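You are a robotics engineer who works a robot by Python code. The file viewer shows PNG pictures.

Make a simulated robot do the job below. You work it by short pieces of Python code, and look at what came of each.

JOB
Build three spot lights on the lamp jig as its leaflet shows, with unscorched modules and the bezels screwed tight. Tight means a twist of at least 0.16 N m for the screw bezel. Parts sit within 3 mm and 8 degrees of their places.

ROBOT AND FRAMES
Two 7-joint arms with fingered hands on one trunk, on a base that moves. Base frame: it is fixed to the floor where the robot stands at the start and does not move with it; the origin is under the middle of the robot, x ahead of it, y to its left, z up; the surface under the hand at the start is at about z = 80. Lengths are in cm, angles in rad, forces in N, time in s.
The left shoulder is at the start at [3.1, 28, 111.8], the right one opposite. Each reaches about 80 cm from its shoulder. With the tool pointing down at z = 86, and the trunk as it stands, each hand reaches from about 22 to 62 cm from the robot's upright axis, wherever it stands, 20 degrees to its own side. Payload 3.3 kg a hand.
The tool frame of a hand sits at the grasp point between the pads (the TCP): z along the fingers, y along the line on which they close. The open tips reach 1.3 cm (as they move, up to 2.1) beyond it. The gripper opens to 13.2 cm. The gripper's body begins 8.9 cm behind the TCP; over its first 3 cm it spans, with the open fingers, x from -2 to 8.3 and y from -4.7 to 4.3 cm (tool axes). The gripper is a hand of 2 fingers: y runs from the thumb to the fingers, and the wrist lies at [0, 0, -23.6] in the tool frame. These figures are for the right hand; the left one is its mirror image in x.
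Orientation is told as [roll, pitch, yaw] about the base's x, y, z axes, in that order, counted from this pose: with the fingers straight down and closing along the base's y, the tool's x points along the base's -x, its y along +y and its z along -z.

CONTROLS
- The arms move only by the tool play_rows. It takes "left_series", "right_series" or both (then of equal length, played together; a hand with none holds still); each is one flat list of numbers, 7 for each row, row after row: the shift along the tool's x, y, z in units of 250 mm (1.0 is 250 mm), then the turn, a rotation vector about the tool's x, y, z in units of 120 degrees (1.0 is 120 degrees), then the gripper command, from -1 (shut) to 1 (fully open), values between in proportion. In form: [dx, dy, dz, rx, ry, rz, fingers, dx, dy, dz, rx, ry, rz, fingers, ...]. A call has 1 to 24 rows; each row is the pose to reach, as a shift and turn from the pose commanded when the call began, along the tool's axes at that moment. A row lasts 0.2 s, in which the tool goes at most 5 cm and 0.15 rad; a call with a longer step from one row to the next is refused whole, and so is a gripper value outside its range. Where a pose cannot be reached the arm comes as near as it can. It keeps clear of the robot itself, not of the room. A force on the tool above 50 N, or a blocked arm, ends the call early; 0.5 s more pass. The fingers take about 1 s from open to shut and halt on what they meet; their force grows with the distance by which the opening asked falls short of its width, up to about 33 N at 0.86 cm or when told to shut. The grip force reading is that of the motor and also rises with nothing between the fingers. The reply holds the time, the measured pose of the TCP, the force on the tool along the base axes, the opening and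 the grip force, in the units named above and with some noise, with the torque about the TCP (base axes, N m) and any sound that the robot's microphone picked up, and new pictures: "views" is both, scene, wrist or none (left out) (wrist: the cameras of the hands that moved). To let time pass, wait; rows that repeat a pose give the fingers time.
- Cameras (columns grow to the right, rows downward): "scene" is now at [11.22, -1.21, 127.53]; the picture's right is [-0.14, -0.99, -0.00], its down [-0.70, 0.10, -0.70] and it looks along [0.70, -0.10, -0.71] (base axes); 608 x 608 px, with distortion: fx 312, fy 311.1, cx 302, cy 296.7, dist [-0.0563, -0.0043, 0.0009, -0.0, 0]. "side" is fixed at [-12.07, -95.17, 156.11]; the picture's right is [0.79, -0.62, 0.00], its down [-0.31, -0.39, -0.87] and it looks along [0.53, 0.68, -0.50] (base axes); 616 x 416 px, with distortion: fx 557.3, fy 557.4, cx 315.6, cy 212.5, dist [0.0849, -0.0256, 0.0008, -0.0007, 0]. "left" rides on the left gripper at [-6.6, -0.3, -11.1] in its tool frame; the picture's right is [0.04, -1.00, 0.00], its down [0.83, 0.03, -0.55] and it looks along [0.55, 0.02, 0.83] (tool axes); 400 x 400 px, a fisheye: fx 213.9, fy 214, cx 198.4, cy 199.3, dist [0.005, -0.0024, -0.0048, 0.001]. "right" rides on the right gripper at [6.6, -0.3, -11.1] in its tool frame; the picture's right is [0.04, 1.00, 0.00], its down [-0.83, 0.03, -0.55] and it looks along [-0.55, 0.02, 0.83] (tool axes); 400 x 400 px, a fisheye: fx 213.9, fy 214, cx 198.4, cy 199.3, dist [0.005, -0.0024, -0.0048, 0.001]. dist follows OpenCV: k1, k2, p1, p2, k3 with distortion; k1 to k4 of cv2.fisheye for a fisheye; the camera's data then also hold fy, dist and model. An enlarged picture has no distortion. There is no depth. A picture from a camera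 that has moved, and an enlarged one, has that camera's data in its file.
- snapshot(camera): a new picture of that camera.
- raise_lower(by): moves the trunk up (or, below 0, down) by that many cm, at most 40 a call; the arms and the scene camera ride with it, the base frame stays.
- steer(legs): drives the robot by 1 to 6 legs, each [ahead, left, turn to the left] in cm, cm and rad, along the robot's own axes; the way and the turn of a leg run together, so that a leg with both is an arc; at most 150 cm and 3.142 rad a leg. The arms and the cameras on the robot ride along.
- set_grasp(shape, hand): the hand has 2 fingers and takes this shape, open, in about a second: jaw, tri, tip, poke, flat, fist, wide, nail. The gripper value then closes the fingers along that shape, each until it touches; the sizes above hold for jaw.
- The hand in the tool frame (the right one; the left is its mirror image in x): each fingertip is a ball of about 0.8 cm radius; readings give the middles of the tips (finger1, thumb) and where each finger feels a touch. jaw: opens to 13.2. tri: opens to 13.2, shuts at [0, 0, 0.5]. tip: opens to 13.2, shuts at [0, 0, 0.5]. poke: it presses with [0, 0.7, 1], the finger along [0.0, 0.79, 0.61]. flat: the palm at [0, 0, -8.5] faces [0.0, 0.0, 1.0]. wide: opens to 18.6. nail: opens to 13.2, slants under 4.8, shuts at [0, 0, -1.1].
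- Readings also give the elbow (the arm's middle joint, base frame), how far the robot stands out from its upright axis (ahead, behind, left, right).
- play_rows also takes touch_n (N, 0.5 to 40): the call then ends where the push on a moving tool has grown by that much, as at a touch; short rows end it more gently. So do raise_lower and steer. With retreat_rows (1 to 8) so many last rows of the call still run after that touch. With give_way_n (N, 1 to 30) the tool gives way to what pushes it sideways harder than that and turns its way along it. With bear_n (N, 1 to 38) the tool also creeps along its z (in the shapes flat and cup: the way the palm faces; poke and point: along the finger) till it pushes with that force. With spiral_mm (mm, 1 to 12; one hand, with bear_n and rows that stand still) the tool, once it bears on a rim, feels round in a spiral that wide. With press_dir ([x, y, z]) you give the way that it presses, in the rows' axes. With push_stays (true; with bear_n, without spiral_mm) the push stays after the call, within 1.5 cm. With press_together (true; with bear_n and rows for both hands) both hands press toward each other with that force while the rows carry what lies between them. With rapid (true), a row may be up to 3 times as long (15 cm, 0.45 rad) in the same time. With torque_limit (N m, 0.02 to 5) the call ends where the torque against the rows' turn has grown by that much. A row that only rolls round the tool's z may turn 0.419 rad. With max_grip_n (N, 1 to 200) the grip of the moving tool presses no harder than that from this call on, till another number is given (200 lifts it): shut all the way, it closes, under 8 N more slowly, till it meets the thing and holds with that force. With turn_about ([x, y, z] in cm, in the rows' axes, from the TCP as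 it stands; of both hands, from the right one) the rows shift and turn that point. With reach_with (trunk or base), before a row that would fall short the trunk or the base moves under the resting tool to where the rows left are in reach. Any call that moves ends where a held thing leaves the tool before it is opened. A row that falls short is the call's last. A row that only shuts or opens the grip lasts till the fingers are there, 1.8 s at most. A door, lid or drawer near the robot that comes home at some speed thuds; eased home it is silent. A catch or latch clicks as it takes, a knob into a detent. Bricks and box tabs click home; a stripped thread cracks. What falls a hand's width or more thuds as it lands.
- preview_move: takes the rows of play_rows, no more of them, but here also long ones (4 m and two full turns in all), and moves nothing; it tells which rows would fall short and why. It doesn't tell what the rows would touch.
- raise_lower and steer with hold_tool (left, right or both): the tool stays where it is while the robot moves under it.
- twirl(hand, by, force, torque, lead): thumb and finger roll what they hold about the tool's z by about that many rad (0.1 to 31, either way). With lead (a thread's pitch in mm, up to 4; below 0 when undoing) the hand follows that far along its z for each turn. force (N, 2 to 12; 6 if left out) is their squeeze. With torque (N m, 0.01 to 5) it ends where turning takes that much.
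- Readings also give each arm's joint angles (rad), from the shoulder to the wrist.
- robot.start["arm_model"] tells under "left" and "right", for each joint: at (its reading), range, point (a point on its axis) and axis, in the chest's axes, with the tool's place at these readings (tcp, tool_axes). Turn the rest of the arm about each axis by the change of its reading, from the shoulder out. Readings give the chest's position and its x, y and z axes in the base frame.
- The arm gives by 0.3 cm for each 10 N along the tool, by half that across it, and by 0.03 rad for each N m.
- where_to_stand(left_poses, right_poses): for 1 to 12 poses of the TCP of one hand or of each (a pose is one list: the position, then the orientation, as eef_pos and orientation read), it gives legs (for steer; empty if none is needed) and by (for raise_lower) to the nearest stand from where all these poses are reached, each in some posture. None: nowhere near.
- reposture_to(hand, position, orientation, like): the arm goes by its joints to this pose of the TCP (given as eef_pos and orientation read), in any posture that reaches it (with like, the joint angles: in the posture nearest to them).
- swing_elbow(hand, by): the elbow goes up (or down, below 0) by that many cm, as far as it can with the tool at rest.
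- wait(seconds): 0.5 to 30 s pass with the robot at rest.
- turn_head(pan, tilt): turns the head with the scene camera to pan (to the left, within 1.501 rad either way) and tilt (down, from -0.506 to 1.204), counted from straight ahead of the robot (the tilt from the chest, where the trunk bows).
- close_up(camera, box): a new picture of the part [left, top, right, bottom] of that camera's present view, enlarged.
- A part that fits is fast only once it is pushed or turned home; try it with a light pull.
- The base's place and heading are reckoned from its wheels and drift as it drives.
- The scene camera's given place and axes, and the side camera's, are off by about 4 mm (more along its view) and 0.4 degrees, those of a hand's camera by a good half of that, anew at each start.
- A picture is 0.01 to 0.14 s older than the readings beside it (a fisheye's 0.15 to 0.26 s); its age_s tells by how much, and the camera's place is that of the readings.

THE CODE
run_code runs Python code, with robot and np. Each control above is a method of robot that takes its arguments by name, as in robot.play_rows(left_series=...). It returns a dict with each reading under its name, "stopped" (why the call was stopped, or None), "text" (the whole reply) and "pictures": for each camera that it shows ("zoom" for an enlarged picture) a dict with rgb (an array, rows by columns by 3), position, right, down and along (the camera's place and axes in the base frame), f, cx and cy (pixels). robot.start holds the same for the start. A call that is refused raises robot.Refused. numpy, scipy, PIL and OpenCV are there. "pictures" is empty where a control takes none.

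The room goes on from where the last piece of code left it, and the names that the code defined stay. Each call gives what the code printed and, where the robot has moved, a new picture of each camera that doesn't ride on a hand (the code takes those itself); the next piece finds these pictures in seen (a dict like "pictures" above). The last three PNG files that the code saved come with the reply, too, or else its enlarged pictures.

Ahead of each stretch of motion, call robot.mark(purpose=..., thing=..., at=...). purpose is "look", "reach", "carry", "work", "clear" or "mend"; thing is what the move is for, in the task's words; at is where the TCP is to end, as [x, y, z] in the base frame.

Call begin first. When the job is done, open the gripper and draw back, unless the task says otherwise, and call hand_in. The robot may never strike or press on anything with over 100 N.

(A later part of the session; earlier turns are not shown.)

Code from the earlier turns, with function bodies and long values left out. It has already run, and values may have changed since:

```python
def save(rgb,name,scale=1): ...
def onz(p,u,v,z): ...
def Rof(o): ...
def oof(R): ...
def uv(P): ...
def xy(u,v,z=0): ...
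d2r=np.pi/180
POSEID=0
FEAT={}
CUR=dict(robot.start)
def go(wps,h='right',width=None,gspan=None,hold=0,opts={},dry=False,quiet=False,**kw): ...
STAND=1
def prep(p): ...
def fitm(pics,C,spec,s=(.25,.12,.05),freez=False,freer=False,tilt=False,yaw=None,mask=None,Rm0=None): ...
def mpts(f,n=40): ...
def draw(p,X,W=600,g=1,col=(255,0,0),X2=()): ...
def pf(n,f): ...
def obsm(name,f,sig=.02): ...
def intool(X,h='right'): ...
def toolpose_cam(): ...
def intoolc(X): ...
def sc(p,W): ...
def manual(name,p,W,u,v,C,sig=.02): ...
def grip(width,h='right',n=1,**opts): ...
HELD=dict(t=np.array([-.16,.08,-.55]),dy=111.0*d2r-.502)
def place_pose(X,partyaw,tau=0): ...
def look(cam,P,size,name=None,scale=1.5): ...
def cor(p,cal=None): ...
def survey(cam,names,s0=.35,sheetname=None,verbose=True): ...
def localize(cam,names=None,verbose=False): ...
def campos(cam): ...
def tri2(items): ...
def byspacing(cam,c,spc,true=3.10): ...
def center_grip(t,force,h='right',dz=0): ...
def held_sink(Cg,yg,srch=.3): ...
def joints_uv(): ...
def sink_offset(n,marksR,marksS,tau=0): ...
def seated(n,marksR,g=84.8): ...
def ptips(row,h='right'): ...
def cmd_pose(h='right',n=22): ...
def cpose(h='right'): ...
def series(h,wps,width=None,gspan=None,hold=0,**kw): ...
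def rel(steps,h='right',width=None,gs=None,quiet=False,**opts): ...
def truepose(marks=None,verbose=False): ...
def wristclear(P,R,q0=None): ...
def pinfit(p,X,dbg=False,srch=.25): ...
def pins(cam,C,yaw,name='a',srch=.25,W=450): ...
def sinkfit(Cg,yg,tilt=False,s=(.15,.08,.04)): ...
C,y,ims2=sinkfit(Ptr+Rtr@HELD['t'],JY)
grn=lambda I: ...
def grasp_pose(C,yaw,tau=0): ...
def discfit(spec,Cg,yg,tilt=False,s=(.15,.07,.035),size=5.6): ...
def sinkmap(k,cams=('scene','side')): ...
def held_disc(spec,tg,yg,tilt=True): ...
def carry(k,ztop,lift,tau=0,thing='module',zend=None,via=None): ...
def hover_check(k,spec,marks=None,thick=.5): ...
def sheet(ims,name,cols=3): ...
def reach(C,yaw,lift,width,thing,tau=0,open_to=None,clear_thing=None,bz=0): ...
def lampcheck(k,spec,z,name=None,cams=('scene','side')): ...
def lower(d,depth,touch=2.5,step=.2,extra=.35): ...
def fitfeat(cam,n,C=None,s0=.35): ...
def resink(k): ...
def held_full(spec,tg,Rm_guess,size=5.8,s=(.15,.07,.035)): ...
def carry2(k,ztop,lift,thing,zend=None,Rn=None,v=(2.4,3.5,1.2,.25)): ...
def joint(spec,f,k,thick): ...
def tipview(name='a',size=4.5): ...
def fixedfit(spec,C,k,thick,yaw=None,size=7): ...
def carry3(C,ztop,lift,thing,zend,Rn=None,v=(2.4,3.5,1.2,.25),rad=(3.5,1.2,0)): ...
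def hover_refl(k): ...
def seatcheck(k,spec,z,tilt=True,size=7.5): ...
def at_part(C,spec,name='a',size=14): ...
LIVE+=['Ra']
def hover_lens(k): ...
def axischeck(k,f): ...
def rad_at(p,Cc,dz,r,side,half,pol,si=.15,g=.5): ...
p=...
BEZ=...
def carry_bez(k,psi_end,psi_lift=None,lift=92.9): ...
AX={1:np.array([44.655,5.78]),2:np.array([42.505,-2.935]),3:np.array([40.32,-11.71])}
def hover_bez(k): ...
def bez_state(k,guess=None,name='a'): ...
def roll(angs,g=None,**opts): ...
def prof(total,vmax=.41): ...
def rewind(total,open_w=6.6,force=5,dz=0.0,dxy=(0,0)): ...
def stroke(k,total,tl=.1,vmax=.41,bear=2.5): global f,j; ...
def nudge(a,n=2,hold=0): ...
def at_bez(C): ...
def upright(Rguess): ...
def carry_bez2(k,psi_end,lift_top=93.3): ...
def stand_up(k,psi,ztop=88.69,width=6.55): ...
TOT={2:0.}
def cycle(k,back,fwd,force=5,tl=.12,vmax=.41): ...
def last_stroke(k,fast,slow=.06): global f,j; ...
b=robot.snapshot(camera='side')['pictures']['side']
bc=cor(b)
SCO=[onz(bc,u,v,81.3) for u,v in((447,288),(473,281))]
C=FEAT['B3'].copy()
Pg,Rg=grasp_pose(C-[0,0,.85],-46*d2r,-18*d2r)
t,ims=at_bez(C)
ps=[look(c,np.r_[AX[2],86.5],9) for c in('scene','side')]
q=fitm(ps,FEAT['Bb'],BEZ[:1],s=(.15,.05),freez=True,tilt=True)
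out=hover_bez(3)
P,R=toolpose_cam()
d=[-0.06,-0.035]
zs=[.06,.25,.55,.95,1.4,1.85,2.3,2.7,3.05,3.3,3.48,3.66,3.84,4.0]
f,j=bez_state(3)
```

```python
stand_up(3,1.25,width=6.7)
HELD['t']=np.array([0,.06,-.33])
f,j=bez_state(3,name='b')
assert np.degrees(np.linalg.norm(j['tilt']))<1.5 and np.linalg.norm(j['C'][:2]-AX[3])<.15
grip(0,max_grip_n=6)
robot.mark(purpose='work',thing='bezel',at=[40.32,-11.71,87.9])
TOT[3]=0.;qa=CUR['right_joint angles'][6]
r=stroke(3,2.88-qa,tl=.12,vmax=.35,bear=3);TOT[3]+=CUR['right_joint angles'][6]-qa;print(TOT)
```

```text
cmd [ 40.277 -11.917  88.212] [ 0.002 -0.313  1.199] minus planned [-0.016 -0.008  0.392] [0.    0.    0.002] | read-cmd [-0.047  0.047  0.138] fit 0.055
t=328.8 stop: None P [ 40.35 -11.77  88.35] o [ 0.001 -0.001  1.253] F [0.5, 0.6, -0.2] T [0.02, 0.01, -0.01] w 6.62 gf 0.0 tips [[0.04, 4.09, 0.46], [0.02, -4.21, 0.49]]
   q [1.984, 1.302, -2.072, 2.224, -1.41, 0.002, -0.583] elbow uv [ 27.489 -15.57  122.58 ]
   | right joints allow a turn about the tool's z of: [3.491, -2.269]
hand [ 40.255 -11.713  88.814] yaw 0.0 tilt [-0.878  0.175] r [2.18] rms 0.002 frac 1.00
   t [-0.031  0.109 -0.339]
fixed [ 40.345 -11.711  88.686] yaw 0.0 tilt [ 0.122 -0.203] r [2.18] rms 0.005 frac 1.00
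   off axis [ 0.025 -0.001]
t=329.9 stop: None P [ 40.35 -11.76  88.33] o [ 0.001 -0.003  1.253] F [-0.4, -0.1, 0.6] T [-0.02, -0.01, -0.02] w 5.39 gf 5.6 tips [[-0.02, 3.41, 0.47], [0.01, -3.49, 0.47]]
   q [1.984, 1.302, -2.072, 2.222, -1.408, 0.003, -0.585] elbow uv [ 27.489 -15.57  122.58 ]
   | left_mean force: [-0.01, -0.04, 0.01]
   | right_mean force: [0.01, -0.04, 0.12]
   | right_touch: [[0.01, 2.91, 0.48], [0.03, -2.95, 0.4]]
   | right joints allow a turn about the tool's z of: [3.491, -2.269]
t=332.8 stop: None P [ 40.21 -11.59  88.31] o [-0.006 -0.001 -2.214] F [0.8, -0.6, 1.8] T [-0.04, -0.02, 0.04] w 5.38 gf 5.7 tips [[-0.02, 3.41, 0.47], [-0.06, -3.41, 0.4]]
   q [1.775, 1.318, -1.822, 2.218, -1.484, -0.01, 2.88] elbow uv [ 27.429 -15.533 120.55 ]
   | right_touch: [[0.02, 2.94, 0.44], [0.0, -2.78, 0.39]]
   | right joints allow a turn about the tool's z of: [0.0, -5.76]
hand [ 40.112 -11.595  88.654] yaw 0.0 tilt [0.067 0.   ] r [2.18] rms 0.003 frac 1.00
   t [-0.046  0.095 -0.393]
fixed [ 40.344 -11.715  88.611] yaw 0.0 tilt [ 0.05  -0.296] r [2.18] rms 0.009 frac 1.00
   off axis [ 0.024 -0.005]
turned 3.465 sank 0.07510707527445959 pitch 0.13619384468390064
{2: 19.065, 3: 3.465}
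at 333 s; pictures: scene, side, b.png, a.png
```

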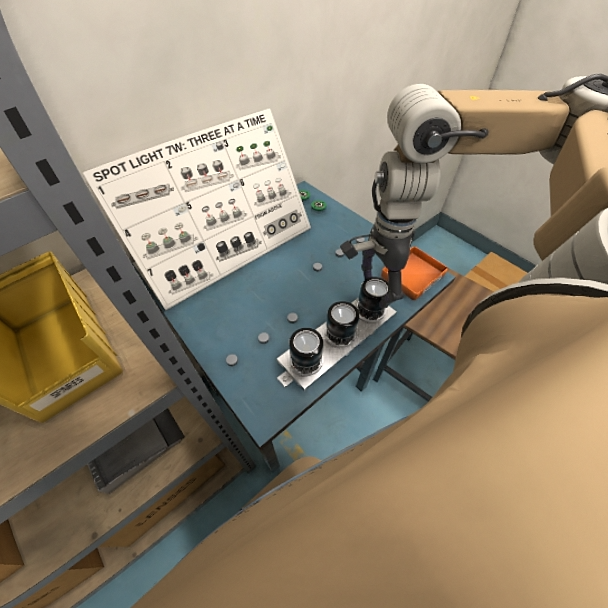

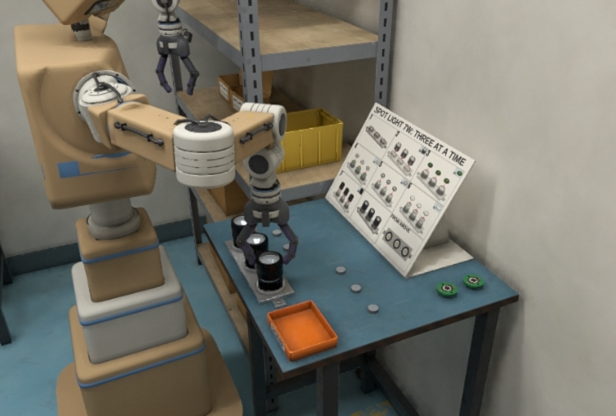

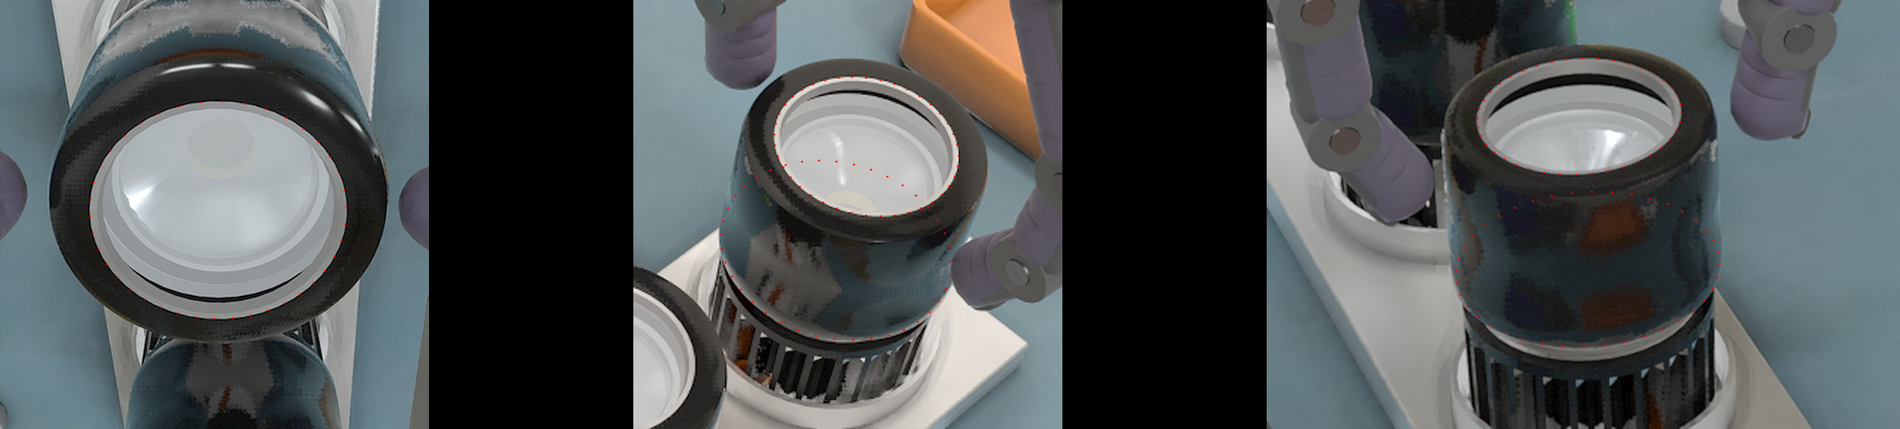

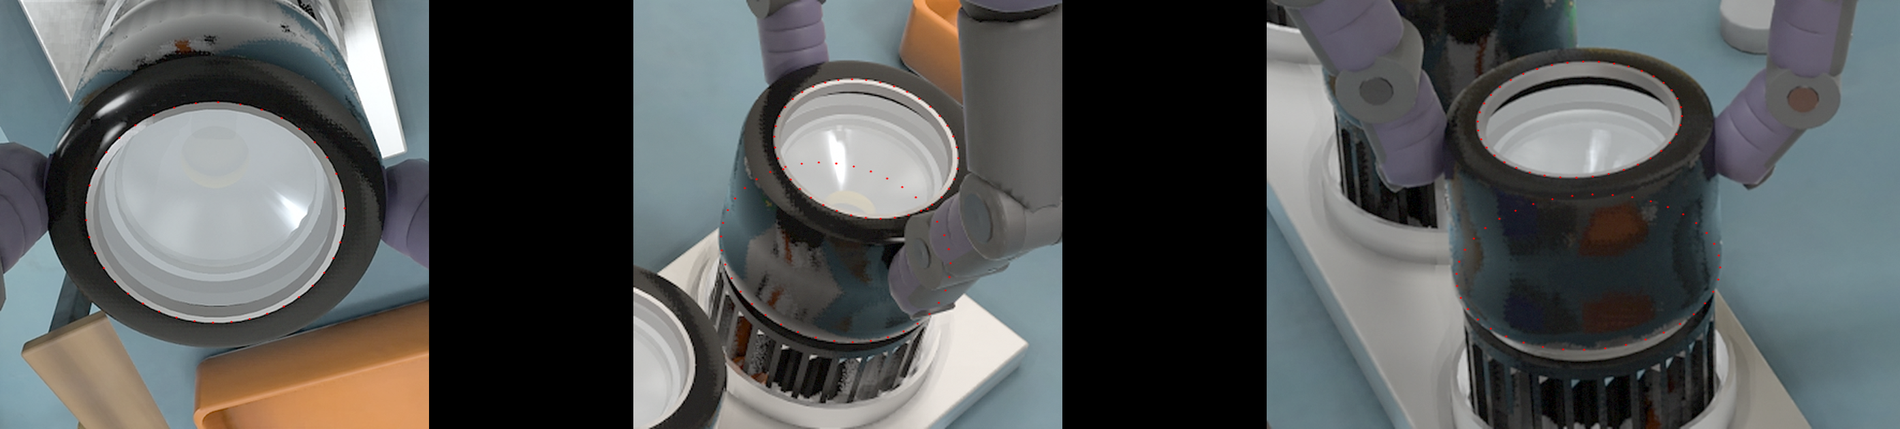

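```python
r=cycle(3,5.75,5.75)
if r['stopped'] is None and j['C'][2]>88.43: r=cycle(3,5.75,5.75)
```

```text
t=337.6 stop: None P [ 40.21 -11.63  88.36] o [-0.006  0.003 -2.752] F [0.3, 0.0, 0.1] T [-0.01, -0.03, -0.02] w 5.45 gf 4.6 tips [[0.02, 3.64, 0.56], [-0.01, -3.52, 0.48]]
   q [2.002, 1.302, -2.103, 2.224, -1.391, 0.0, -2.864] elbow uv [ 27.269 -15.592 122.56 ]
   | right_touch: [[0.01, 2.96, 0.55], [0.01, -2.92, 0.5]]
   | right joints allow a turn about the tool's z of: [5.76, 0.0]
t=341.4 stop: None P [ 40.24 -11.72  88.09] o [ 0.     0.003 -2.214] F [0.1, 0.3, 1.9] T [0.01, 0.0, 0.07] w 5.4 gf 5.4 tips [[0.02, 3.64, 0.56], [-0.01, -3.52, 0.48]]
   q [1.74, 1.325, -1.792, 2.215, -1.482, -0.023, 2.873] elbow uv [ 27.155 -15.547 120.56 ]
   | right_touch: [[0.05, 3.03, 0.69], [-0.05, -2.9, 0.51]]
   | right joints allow a turn about the tool's z of: [0.0, -5.76]
hand [ 40.164 -11.772  88.535] yaw 0.0 tilt [0.04  0.025] r [2.18] rms 0.002 frac 1.00
   t [ 0.003  0.105 -0.412]
fixed [ 40.351 -11.746  88.481] yaw 0.0 tilt [ 0.051 -0.176] r [2.18] rms 0.007 frac 1.00
   off axis [ 0.031 -0.036]
turned 5.737 sank 0.12988309579586144 pitch 0.14224848512385485
total 9.202
t=346.3 stop: None P [ 40.33 -11.65  88.02] o [-0.004  0.    -2.748] F [1.1, 0.1, -0.4] T [0.01, -0.02, -0.01] w 5.43 gf 5.3 tips [[-0.07, 3.46, 0.55], [-0.01, -3.52, 0.48]]
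   q [2.007, 1.297, -2.105, 2.218, -1.395, 0.007, -2.871] elbow uv [ 27.207 -15.679 122.4  ]
   | right_touch: [[-0.01, 2.9, 0.51], [-0.02, -2.94, 0.4]]
   | right joints allow a turn about the tool's z of: [5.76, 0.0]
t=350.0 stop: None P [ 40.3  -11.74  87.95] o [-0.001  0.001 -2.221] F [0.5, 1.1, 1.2] T [0.01, -0.04, 0.03] w 5.41 gf 4.7 tips [[-0.07, 3.46, 0.55], [0.06, -3.46, 0.39]]
   q [1.752, 1.325, -1.801, 2.213, -1.484, -0.016, 2.876] elbow uv [ 27.255 -15.75  120.57 ]
   | right_touch: [[0.0, 2.83, 0.52], [-0.05, -2.91, 0.44]]
   | right joints allow a turn about the tool's z of: [0.0, -5.76]
hand [ 40.222 -11.831  88.446] yaw 0.0 tilt [ 0.164 -0.022] r [2.18] rms 0.002 frac 1.00
   t [-0.027  0.097 -0.417]
fixed [ 40.344 -11.772  88.346] yaw 0.0 tilt [ 0.082 -0.121] r [2.18] rms 0.006 frac 1.00
   off axis [ 0.024 -0.062]
turned 5.747 sank 0.13438602310287706 pitch 0.14692401006617256
total 14.949
at 350 s; pictures: scene, side, a.png
```

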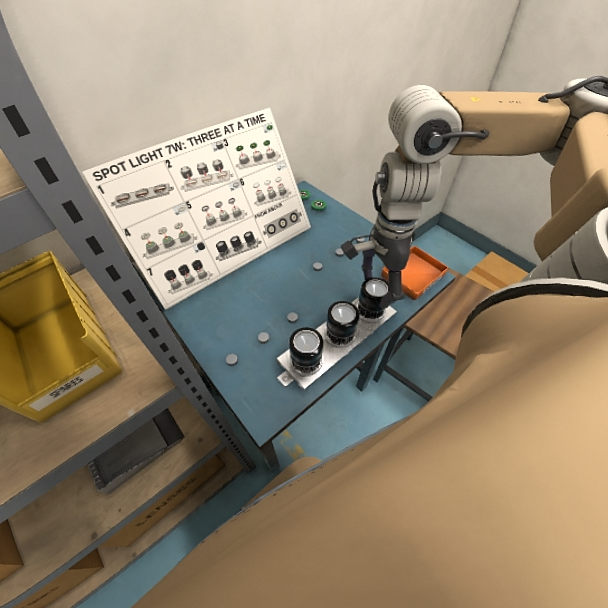

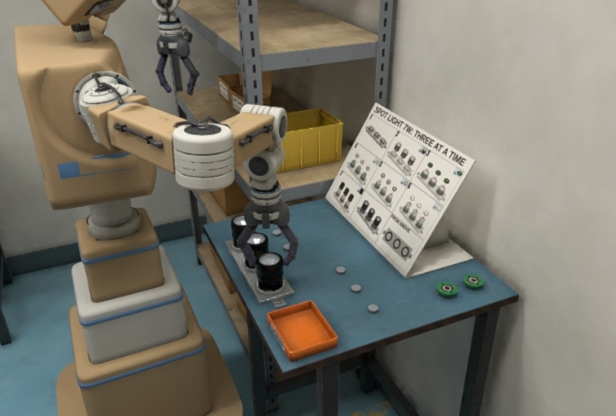

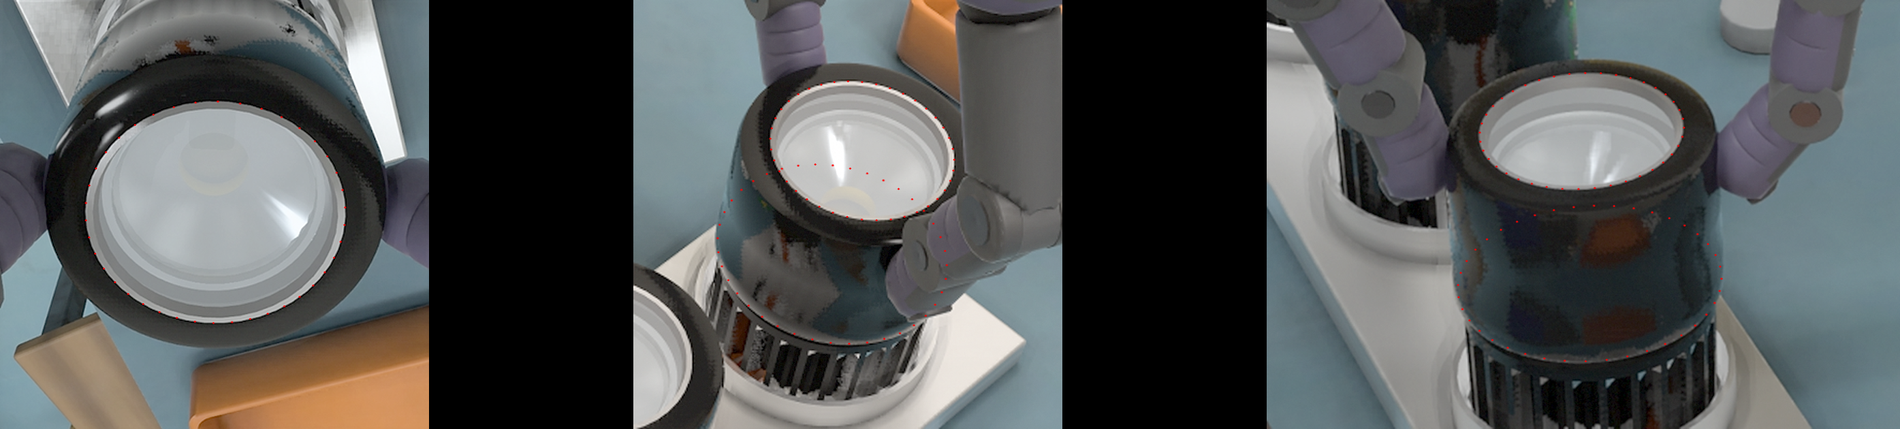

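```python
cycle(3,4.9,0,force=8)
fast=3.62;n=int(np.ceil((fast-.9)/.41));steps=[.2]+[(fast-.9)/n]*n+[.3,.2,.12,.08];steps+=[.045]*(24-len(steps))
qa=CUR['right_joint angles'][6]
r=roll(list(np.cumsum(steps)),bear_n=2,torque_limit=.18,turn_about=[0,.075,0]);TOT[3]+=CUR['right_joint angles'][6]-qa;print('total',TOT[3])
f,j=bez_state(3)
```

```text
t=354.5 stop: None P [ 40.36 -11.87  87.92] o [-0.001 -0.005  2.686] F [0.4, 0.9, -0.6] T [0.02, 0.0, -0.02] w 5.33 gf 8.5 tips [[-0.01, 3.43, 0.46], [0.06, -3.46, 0.39]]
   q [2.0, 1.297, -2.094, 2.22, -1.401, 0.007, -2.018] elbow uv [ 27.326 -15.445 122.16 ]
   | right_touch: [[-0.03, 2.94, 0.49], [-0.01, -2.91, 0.49]]
   | right joints allow a turn about the tool's z of: [4.887, -0.873]
t=359.7 stop: stopped in row 20 (right hand): the torque grew by the amount asked; the commanded pose is now the measured one P [ 40.29 -11.87  87.98] o [ 0.001  0.004 -1.258] F [0.1, -0.3, -0.8] T [0.0, -0.05, 0.04] w 5.33 gf 8.1 tips [[-0.06, 3.44, 0.51], [-0.03, -3.34, 0.4]]
   q [1.782, 1.326, -1.827, 2.217, -1.482, -0.01, 1.913] elbow uv [ 26.96  -15.594 120.58 ]
   | right_touch: [[0.0, 2.92, 0.49], [0.01, -2.86, 0.44]]
   | right joints allow a turn about the tool's z of: [1.047, -4.887]
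   | stopped in row 20 (right hand): the torque grew by the amount asked; the commanded pose is now the measured one
total 18.88
hand [ 40.058 -11.851  88.322] yaw 0.0 tilt [-0.39  -0.244] r [2.18] rms 0.002 frac 1.00
   t [-0.002  0.094 -0.361]
fixed [ 40.298 -11.796  88.265] yaw 0.0 tilt [-0.217 -0.423] r [2.18] rms 0.007 frac 0.92
   off axis [-0.022 -0.086]
at 360 s; pictures: scene, side, a.png
```

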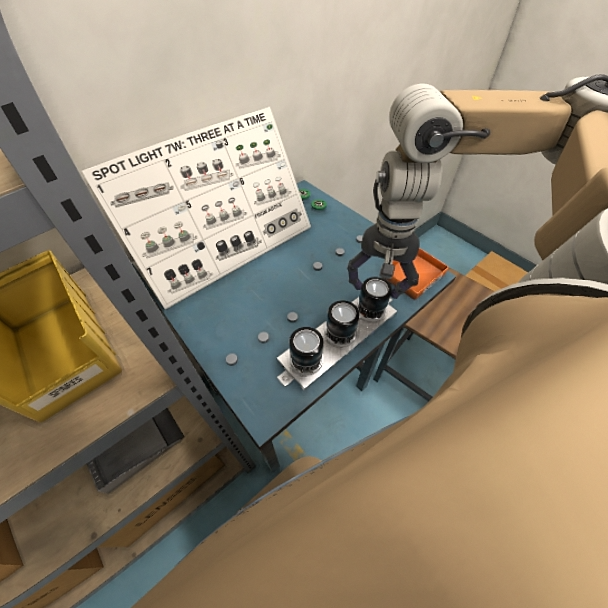

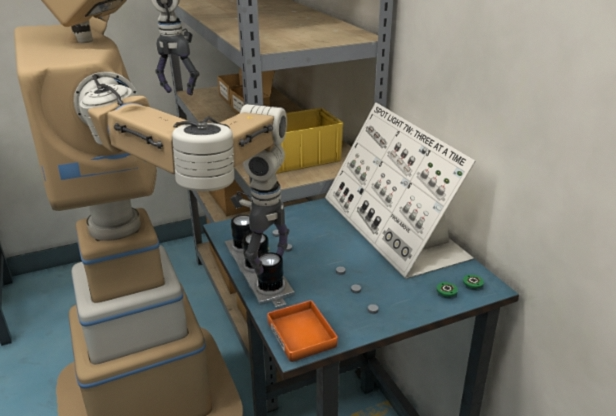

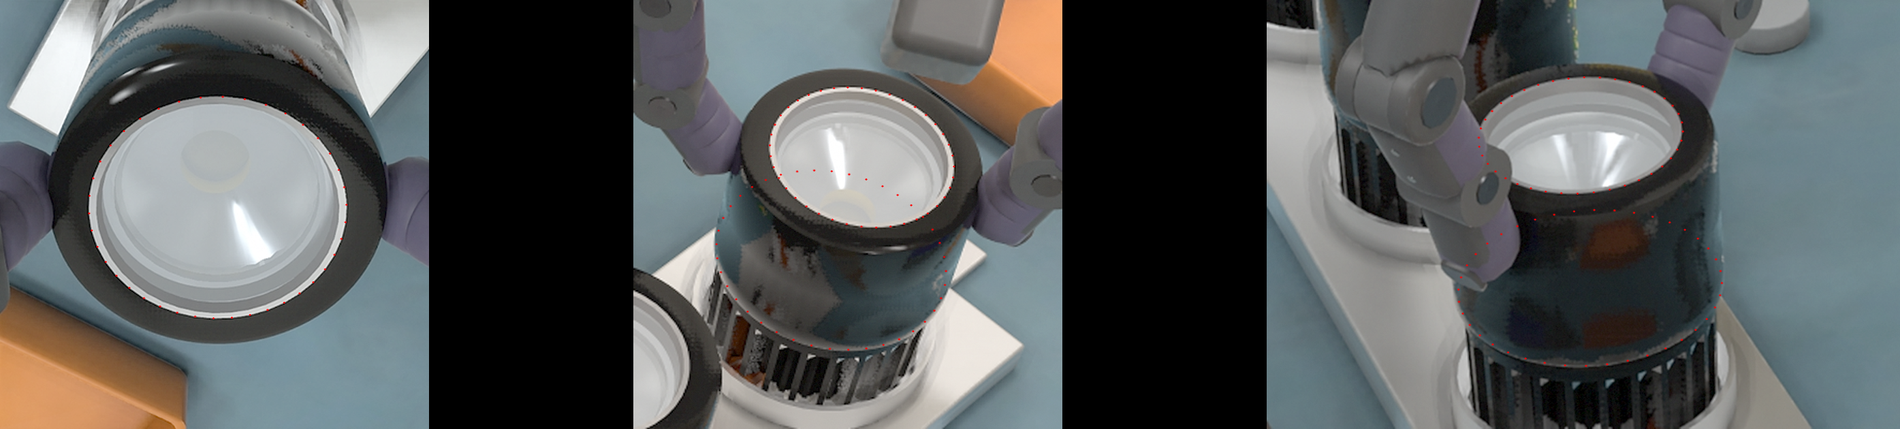

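```python
for i in range(6):
    r=nudge(.06 if CUR['right_torque'][2]<.12 else .035)
    if CUR['right_torque'][2]>=.24: break
f,j=bez_state(3)
```

```text
t 360.4 q7 1.965 yaw -1.312 T [0.01, -0.06, 0.19] F [0.5, -1.1, 0.4] touch [[0.0, 2.88, 0.52], [0.03, -2.76, 0.36]] []
t 361.0 q7 1.998 yaw -1.344 T [0.0, -0.01, 0.23] F [-0.2, -0.9, 0.4] touch [[0.02, 2.96, 0.51], [-0.02, -2.76, 0.43]] []
t 361.8 q7 2.042 yaw -1.382 T [0.03, -0.01, 0.24] F [-0.1, 1.4, -0.8] touch [[0.01, 2.94, 0.55], [-0.11, -2.82, 0.42]] []
hand [ 40.162 -11.858  88.265] yaw 0.0 tilt [-0.341 -0.15 ] r [2.18] rms 0.002 frac 1.00
   t [-0.016  0.088 -0.375]
fixed [ 40.332 -11.815  88.252] yaw 0.0 tilt [-0.003 -0.113] r [2.18] rms 0.006 frac 0.96
   off axis [ 0.012 -0.105]
at 362 s; pictures: scene, side, a.png
```

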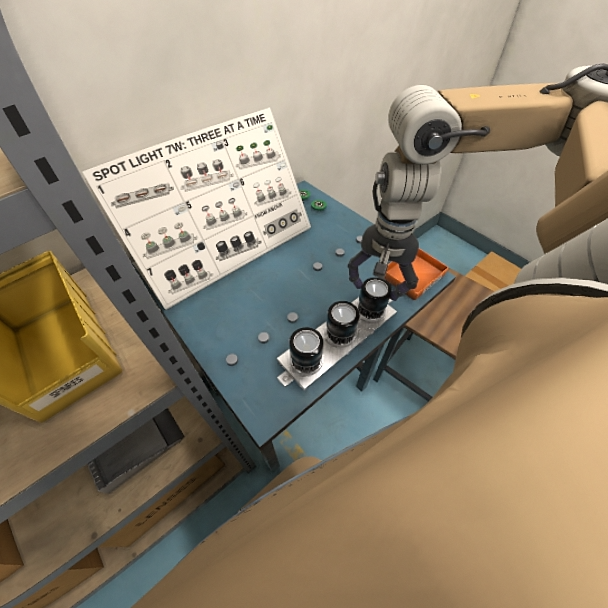

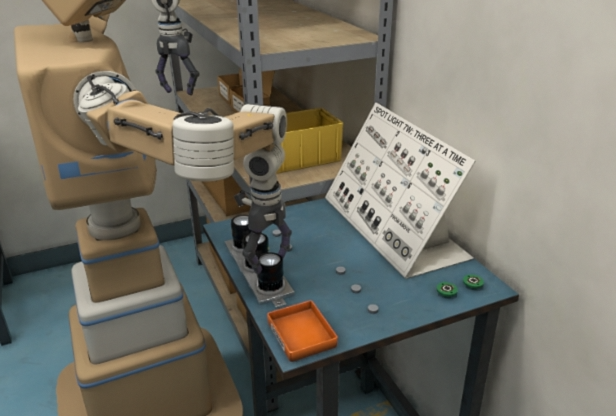

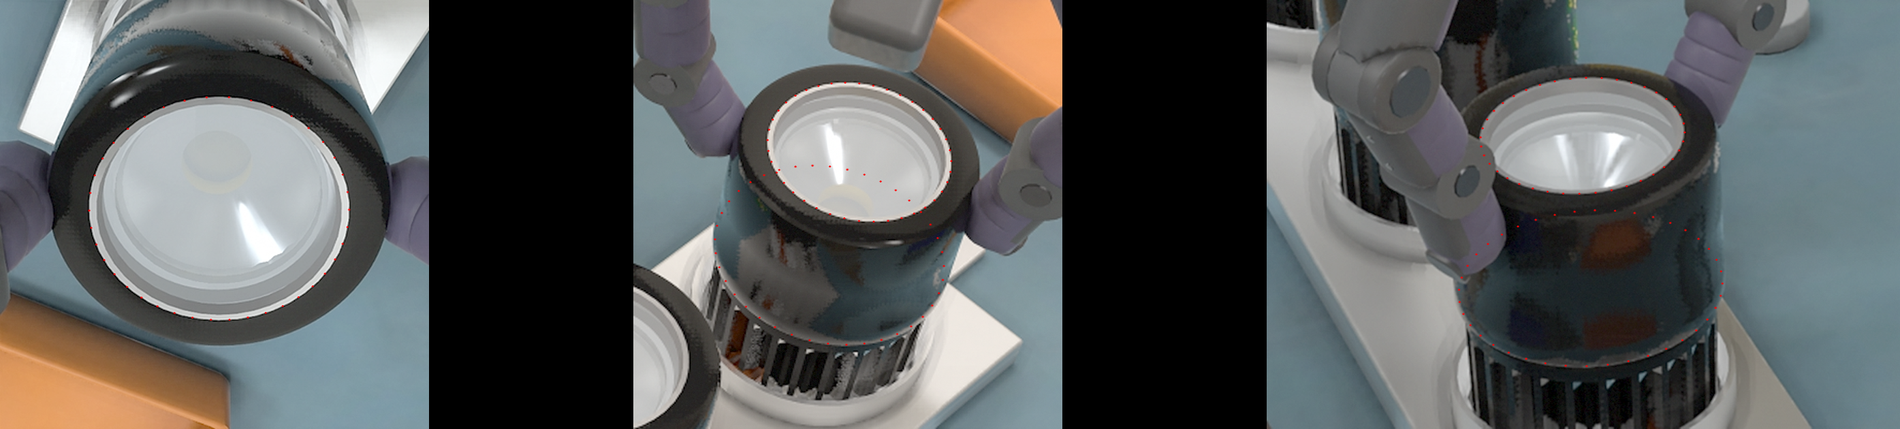

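```python
P,R=cpose()
Pe=np.r_[xy(uv(P)[0]+1.5,uv(P)[1]-14)[:2],101.0]
robot.mark(purpose='clear',thing='bezel',at=[float(x) for x in Pe])
grip(6.9)
go([(np.r_[P[:2],94.0],R),(Pe,R)],v=[2.0,3.5],rad=[3.0,0],width=9.0,gspan=(.8,2))
NESTC={k:FEAT['N%d'%k] for k in(1,2,3)}
ims=[];ims2=[]
for k in(1,2,3):
    C=np.r_[AX[k],88.25];ps=[look(c,np.r_[AX[k],85.6],10) for c in('scene','side')]
    q=fitm([look(c,C,6) for c in('scene','side')],C,BEZ[:1],s=(.2,.08,.04),freez=True,tilt=True);pf('bezel%d'%k,q);print('   off nest',q['C'][:2]-NESTC[k][:2])
    ims.append(draw(ps[0],mpts(q),630,.7));ims2.append(draw(ps[1],mpts(q),630,.7))
sheet(ims+ims2,'a',3)
p=robot.close_up(camera='side',box=[200,130,540,380])['pictures']['zoom'];save(p['rgb'],'b.png',2.2)
```

```text
t=362.7 stop: None P [ 40.18 -11.85  87.82] o [-0.002 -0.001 -1.39 ] F [-0.4, -1.0, 0.2] T [-0.03, -0.01, 0.0] w 6.86 gf 0.0 tips [[0.0, 4.21, 0.52], [0.01, -4.3, 0.49]]
   q [1.953, 1.306, -2.051, 2.218, -1.408, -0.009, 2.053] elbow uv [ 27.234 -15.621 122.17 ]
   | left_mean force: [0.08, -0.31, 0.11]
   | right_mean force: [0.06, 0.38, -0.25]
   | right joints allow a turn about the tool's z of: [0.873, -5.061]
NOT RUN 9 right hand would fall short: row 5, 6, 7, 8, 9 (row 5: joint 3, 5 at its end (1 is at the shoulder); short by 1.9 cm and 0.0 rad; another posture of the arm reaches the last pose; with reach_with the robot looks for a place from which the rows are in reach)
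right fingertips at the last pose, as now bent (base frame): [[42.6, -25.0, 100.5], [34.2, -26.6, 100.5]]
Traceback (most recent call last):
  File "code168", line 6, in <module>
    go([(np.r_[P[:2],94.0],R),(Pe,R)],v=[2.0,3.5],rad=[3.0,0],width=9.0,gspan=(.8,2))
    ~~^^^^^^^^^^^^^^^^^^^^^^^^^^^^^^^^^^^^^^^^^^^^^^^^^^^^^^^^^^^^^^^^^^^^^^^^^^^^^^^
  File "code25", line 49, in go
    if not dry: raise RuntimeError('preview failed')
                ^^^^^^^^^^^^^^^^^^^^^^^^^^^^^^^^^^^^
RuntimeError: preview failed
at 363 s; pictures: scene, side
```

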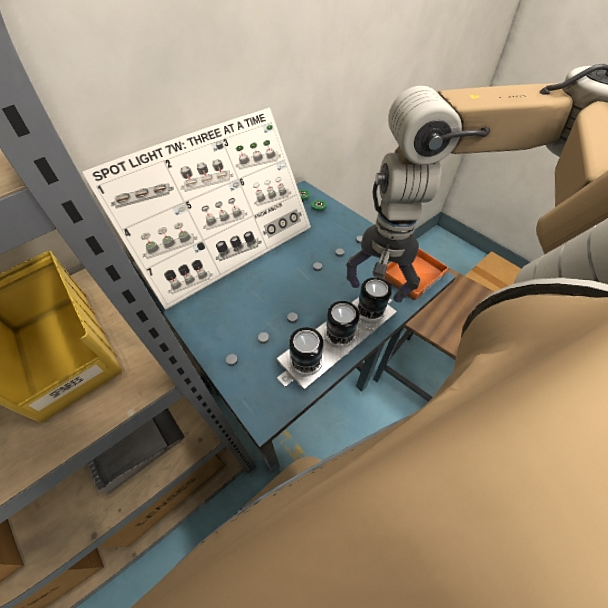

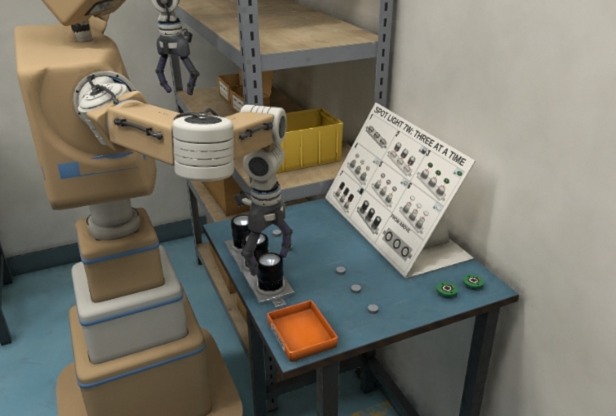

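```python
P,R=cpose();u0,v0=uv(P)[:2]
for du,dv,z,tau in((2,-13,100,-20),(3,-12,99,-12),(5,-10,98,0),(3,-8,97,0),(0,0,99,0)):
    Pe=np.r_[xy(u0+du,v0+dv)[:2],z];Re=Rof([0,tau*d2r,oof(R)[2]+.5])
    wp=[(np.r_[P[:2],93.5],R),(Pe,Re)];kw=dict(v=[2.0,3.2],rad=[2.5,0],width=9.0,gspan=(.8,2))
    rows,_=series('right',wp,**kw);tx=robot.preview_move(right_series=rows)['text'].split('\n')[0];print(du,dv,z,tau,tx[:110])
    if tx.startswith('every'): break
assert tx.startswith('every')
robot.mark(purpose='clear',thing='bezel',at=[float(x) for x in Pe])
go(wp,**kw)
NESTC={k:FEAT['N%d'%k] for k in(1,2,3)}
ims=[];ims2=[]
for k in(1,2,3):
    C=np.r_[AX[k],88.25];ps=[look(c,np.r_[AX[k],85.6],10) for c in('scene','side')]
    q=fitm([look(c,C,6) for c in('scene','side')],C,BEZ[:1],s=(.2,.08,.04),freez=True,tilt=True);pf('bezel%d'%k,q);print('   off nest',q['C'][:2]-NESTC[k][:2])
    ims.append(draw(ps[0],mpts(q),630,.7));ims2.append(draw(ps[1],mpts(q),630,.7))
sheet(ims+ims2,'a',3)
p=robot.close_up(camera='side',box=[200,130,540,380])['pictures']['zoom'];save(p['rgb'],'b.png',2.2)
```

```text
2 -13 100 -20 right hand would fall short: row 5, 6, 7, 8, 9 (row 5: joint 3, 5 at its end (1 is at the shoulder); short by 
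3 -12 99 -12 right hand would fall short: row 6, 7, 8, 9 (row 6: joint 3, 5 at its end (1 is at the shoulder); short by 3.1
5 -10 98 0 right hand would fall short: row 7, 8, 9 (row 7: joint 3, 5 at its end (1 is at the shoulder); short by 0.9 cm
3 -8 97 0 right hand would fall short: row 7, 8, 9 (row 7: joint 3, 5 at its end (1 is at the shoulder); short by 1.1 cm
0 0 99 0 every row is in reach
t=364.9 stop: None P [ 40.19 -11.88  99.  ] o [ 0.004 -0.004 -0.889] F [0.2, -0.5, -0.7] T [0.0, -0.03, 0.02] w 8.92 gf 0.0 tips [[-0.05, 5.35, 0.45], [0.01, -5.41, 0.54]]
   q [2.698, 1.19, -2.45, 2.269, -1.485, 0.374, 1.588] elbow uv [ 25.11  -14.431 129.81 ]
   | right joints allow a turn about the tool's z of: [1.396, -4.538]
bezel1 [44.619  5.791 88.244] yaw 0.0 tilt [ 0.178 -0.201] r [2.18] rms 0.006 frac 1.00
   off nest [0.028 0.035]
bezel2 [42.492 -2.947 88.24 ] yaw 0.0 tilt [ 0.164 -0.234] r [2.18] rms 0.006 frac 0.93
   off nest [0.043 0.031]
bezel3 [ 40.324 -11.828  88.242] yaw 0.0 tilt [ 0.103 -0.225] r [2.18] rms 0.006 frac 1.00
   off nest [-0.005 -0.123]
at 365 s; pictures: scene, side, a.png, b.png
```

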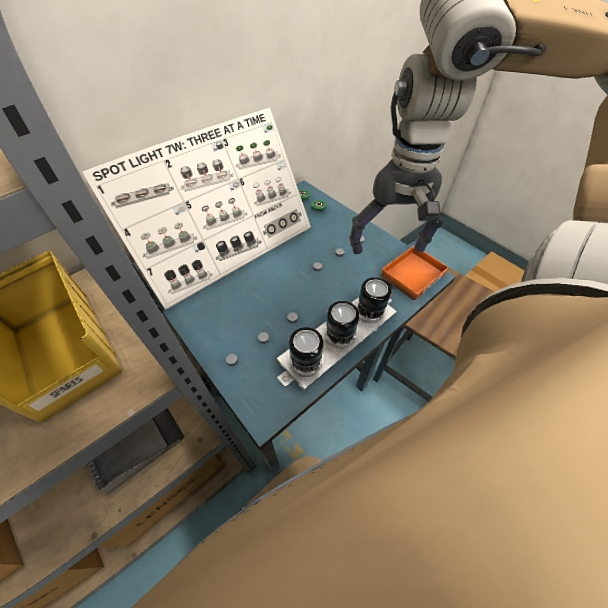

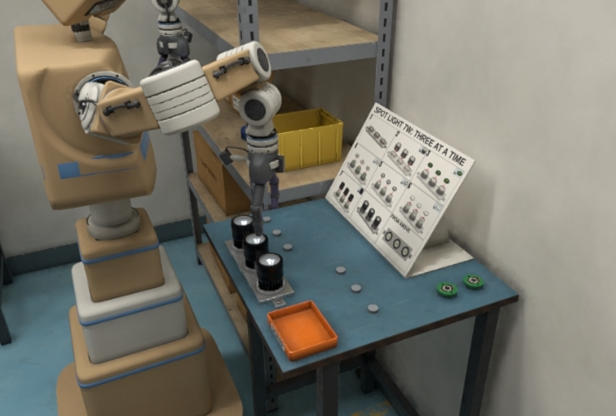

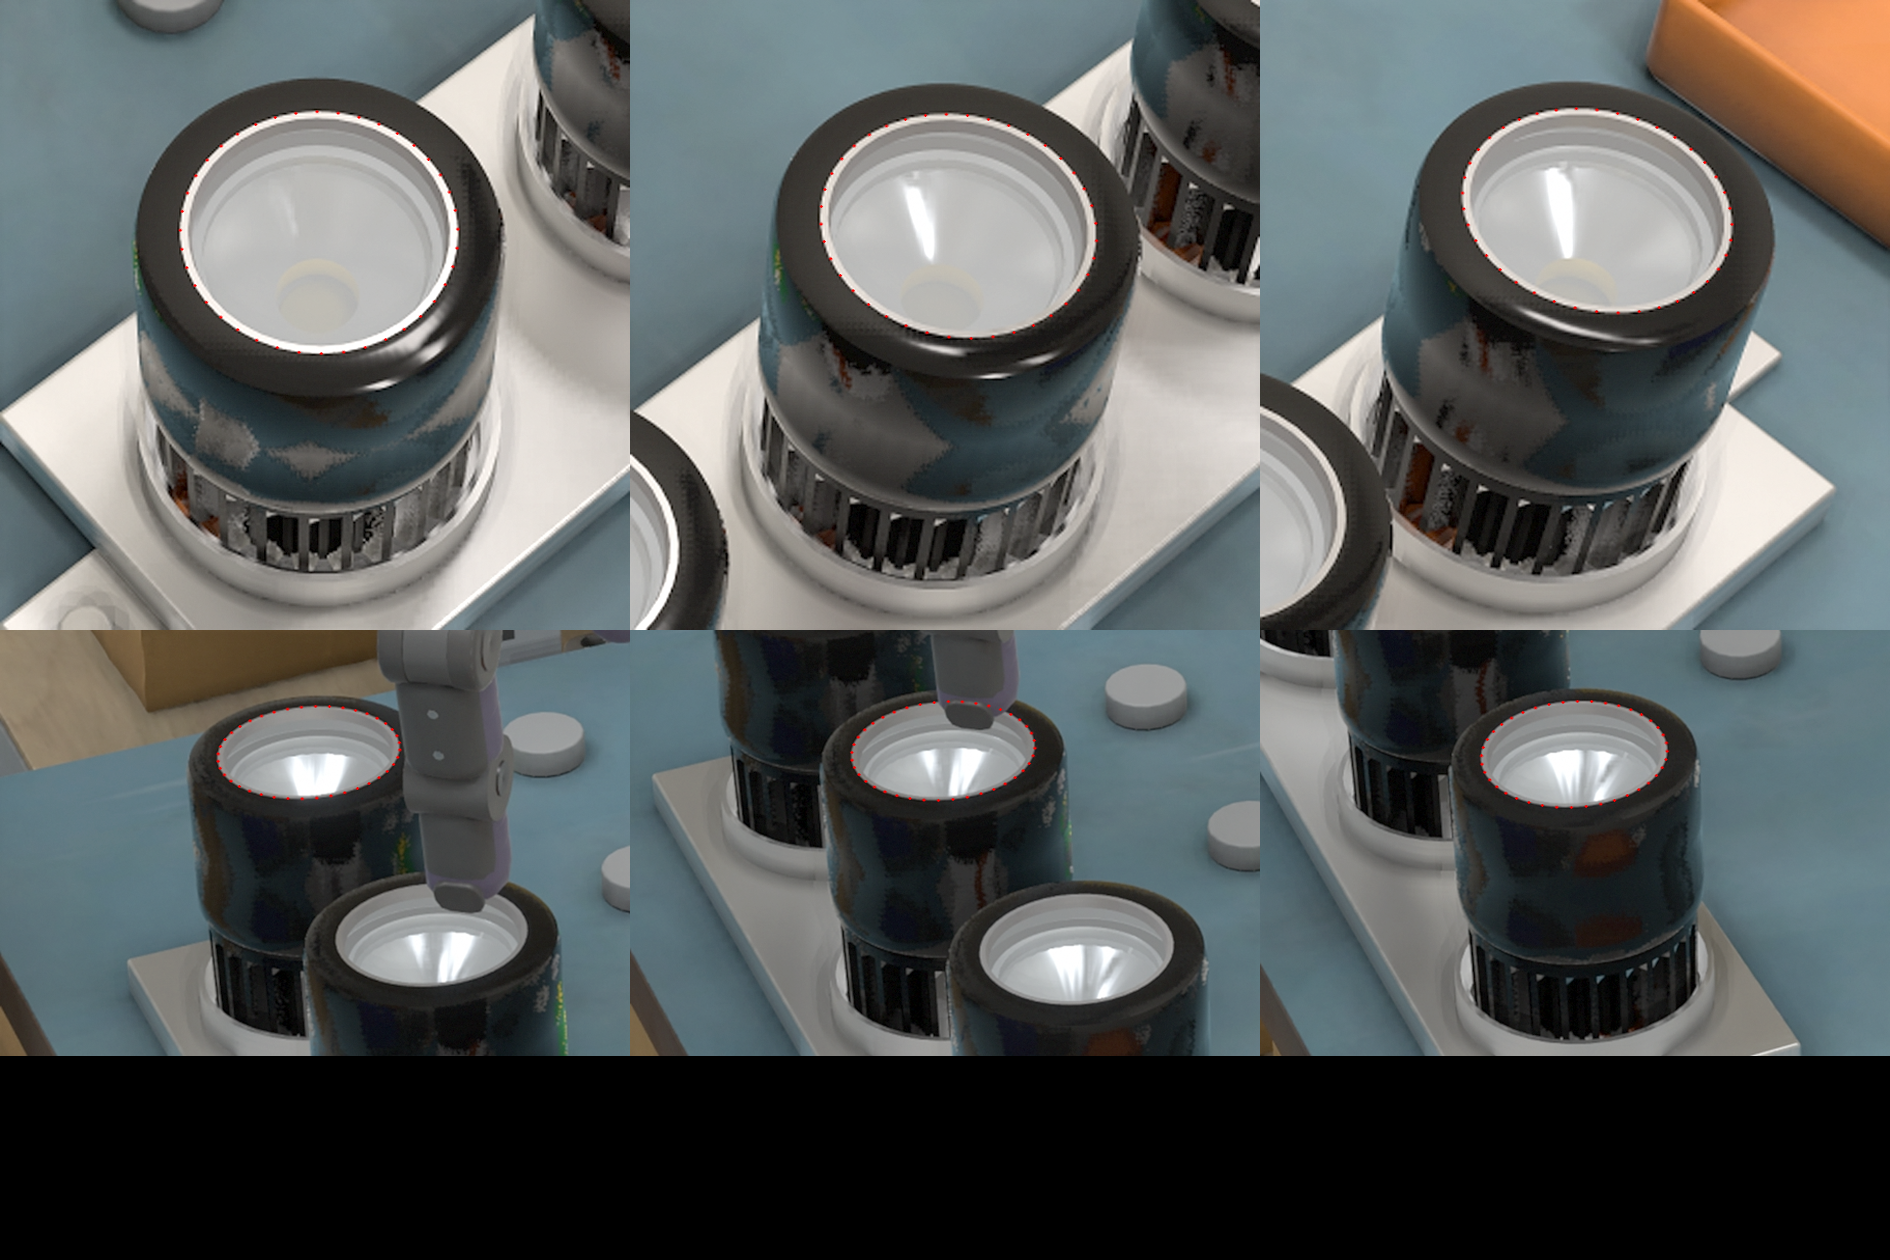

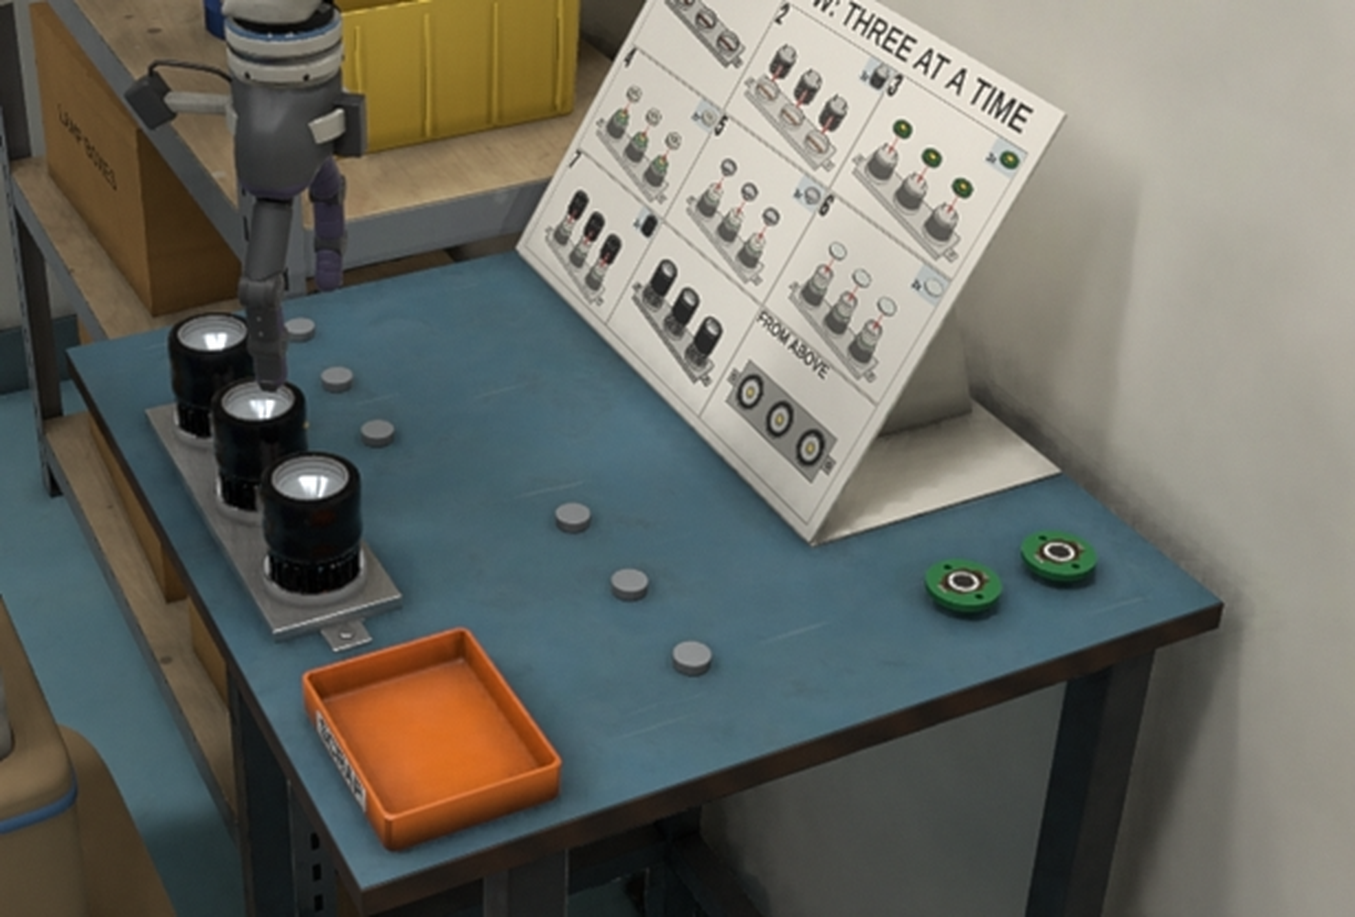

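Request:
hand_in()

```text
Handed in.
```

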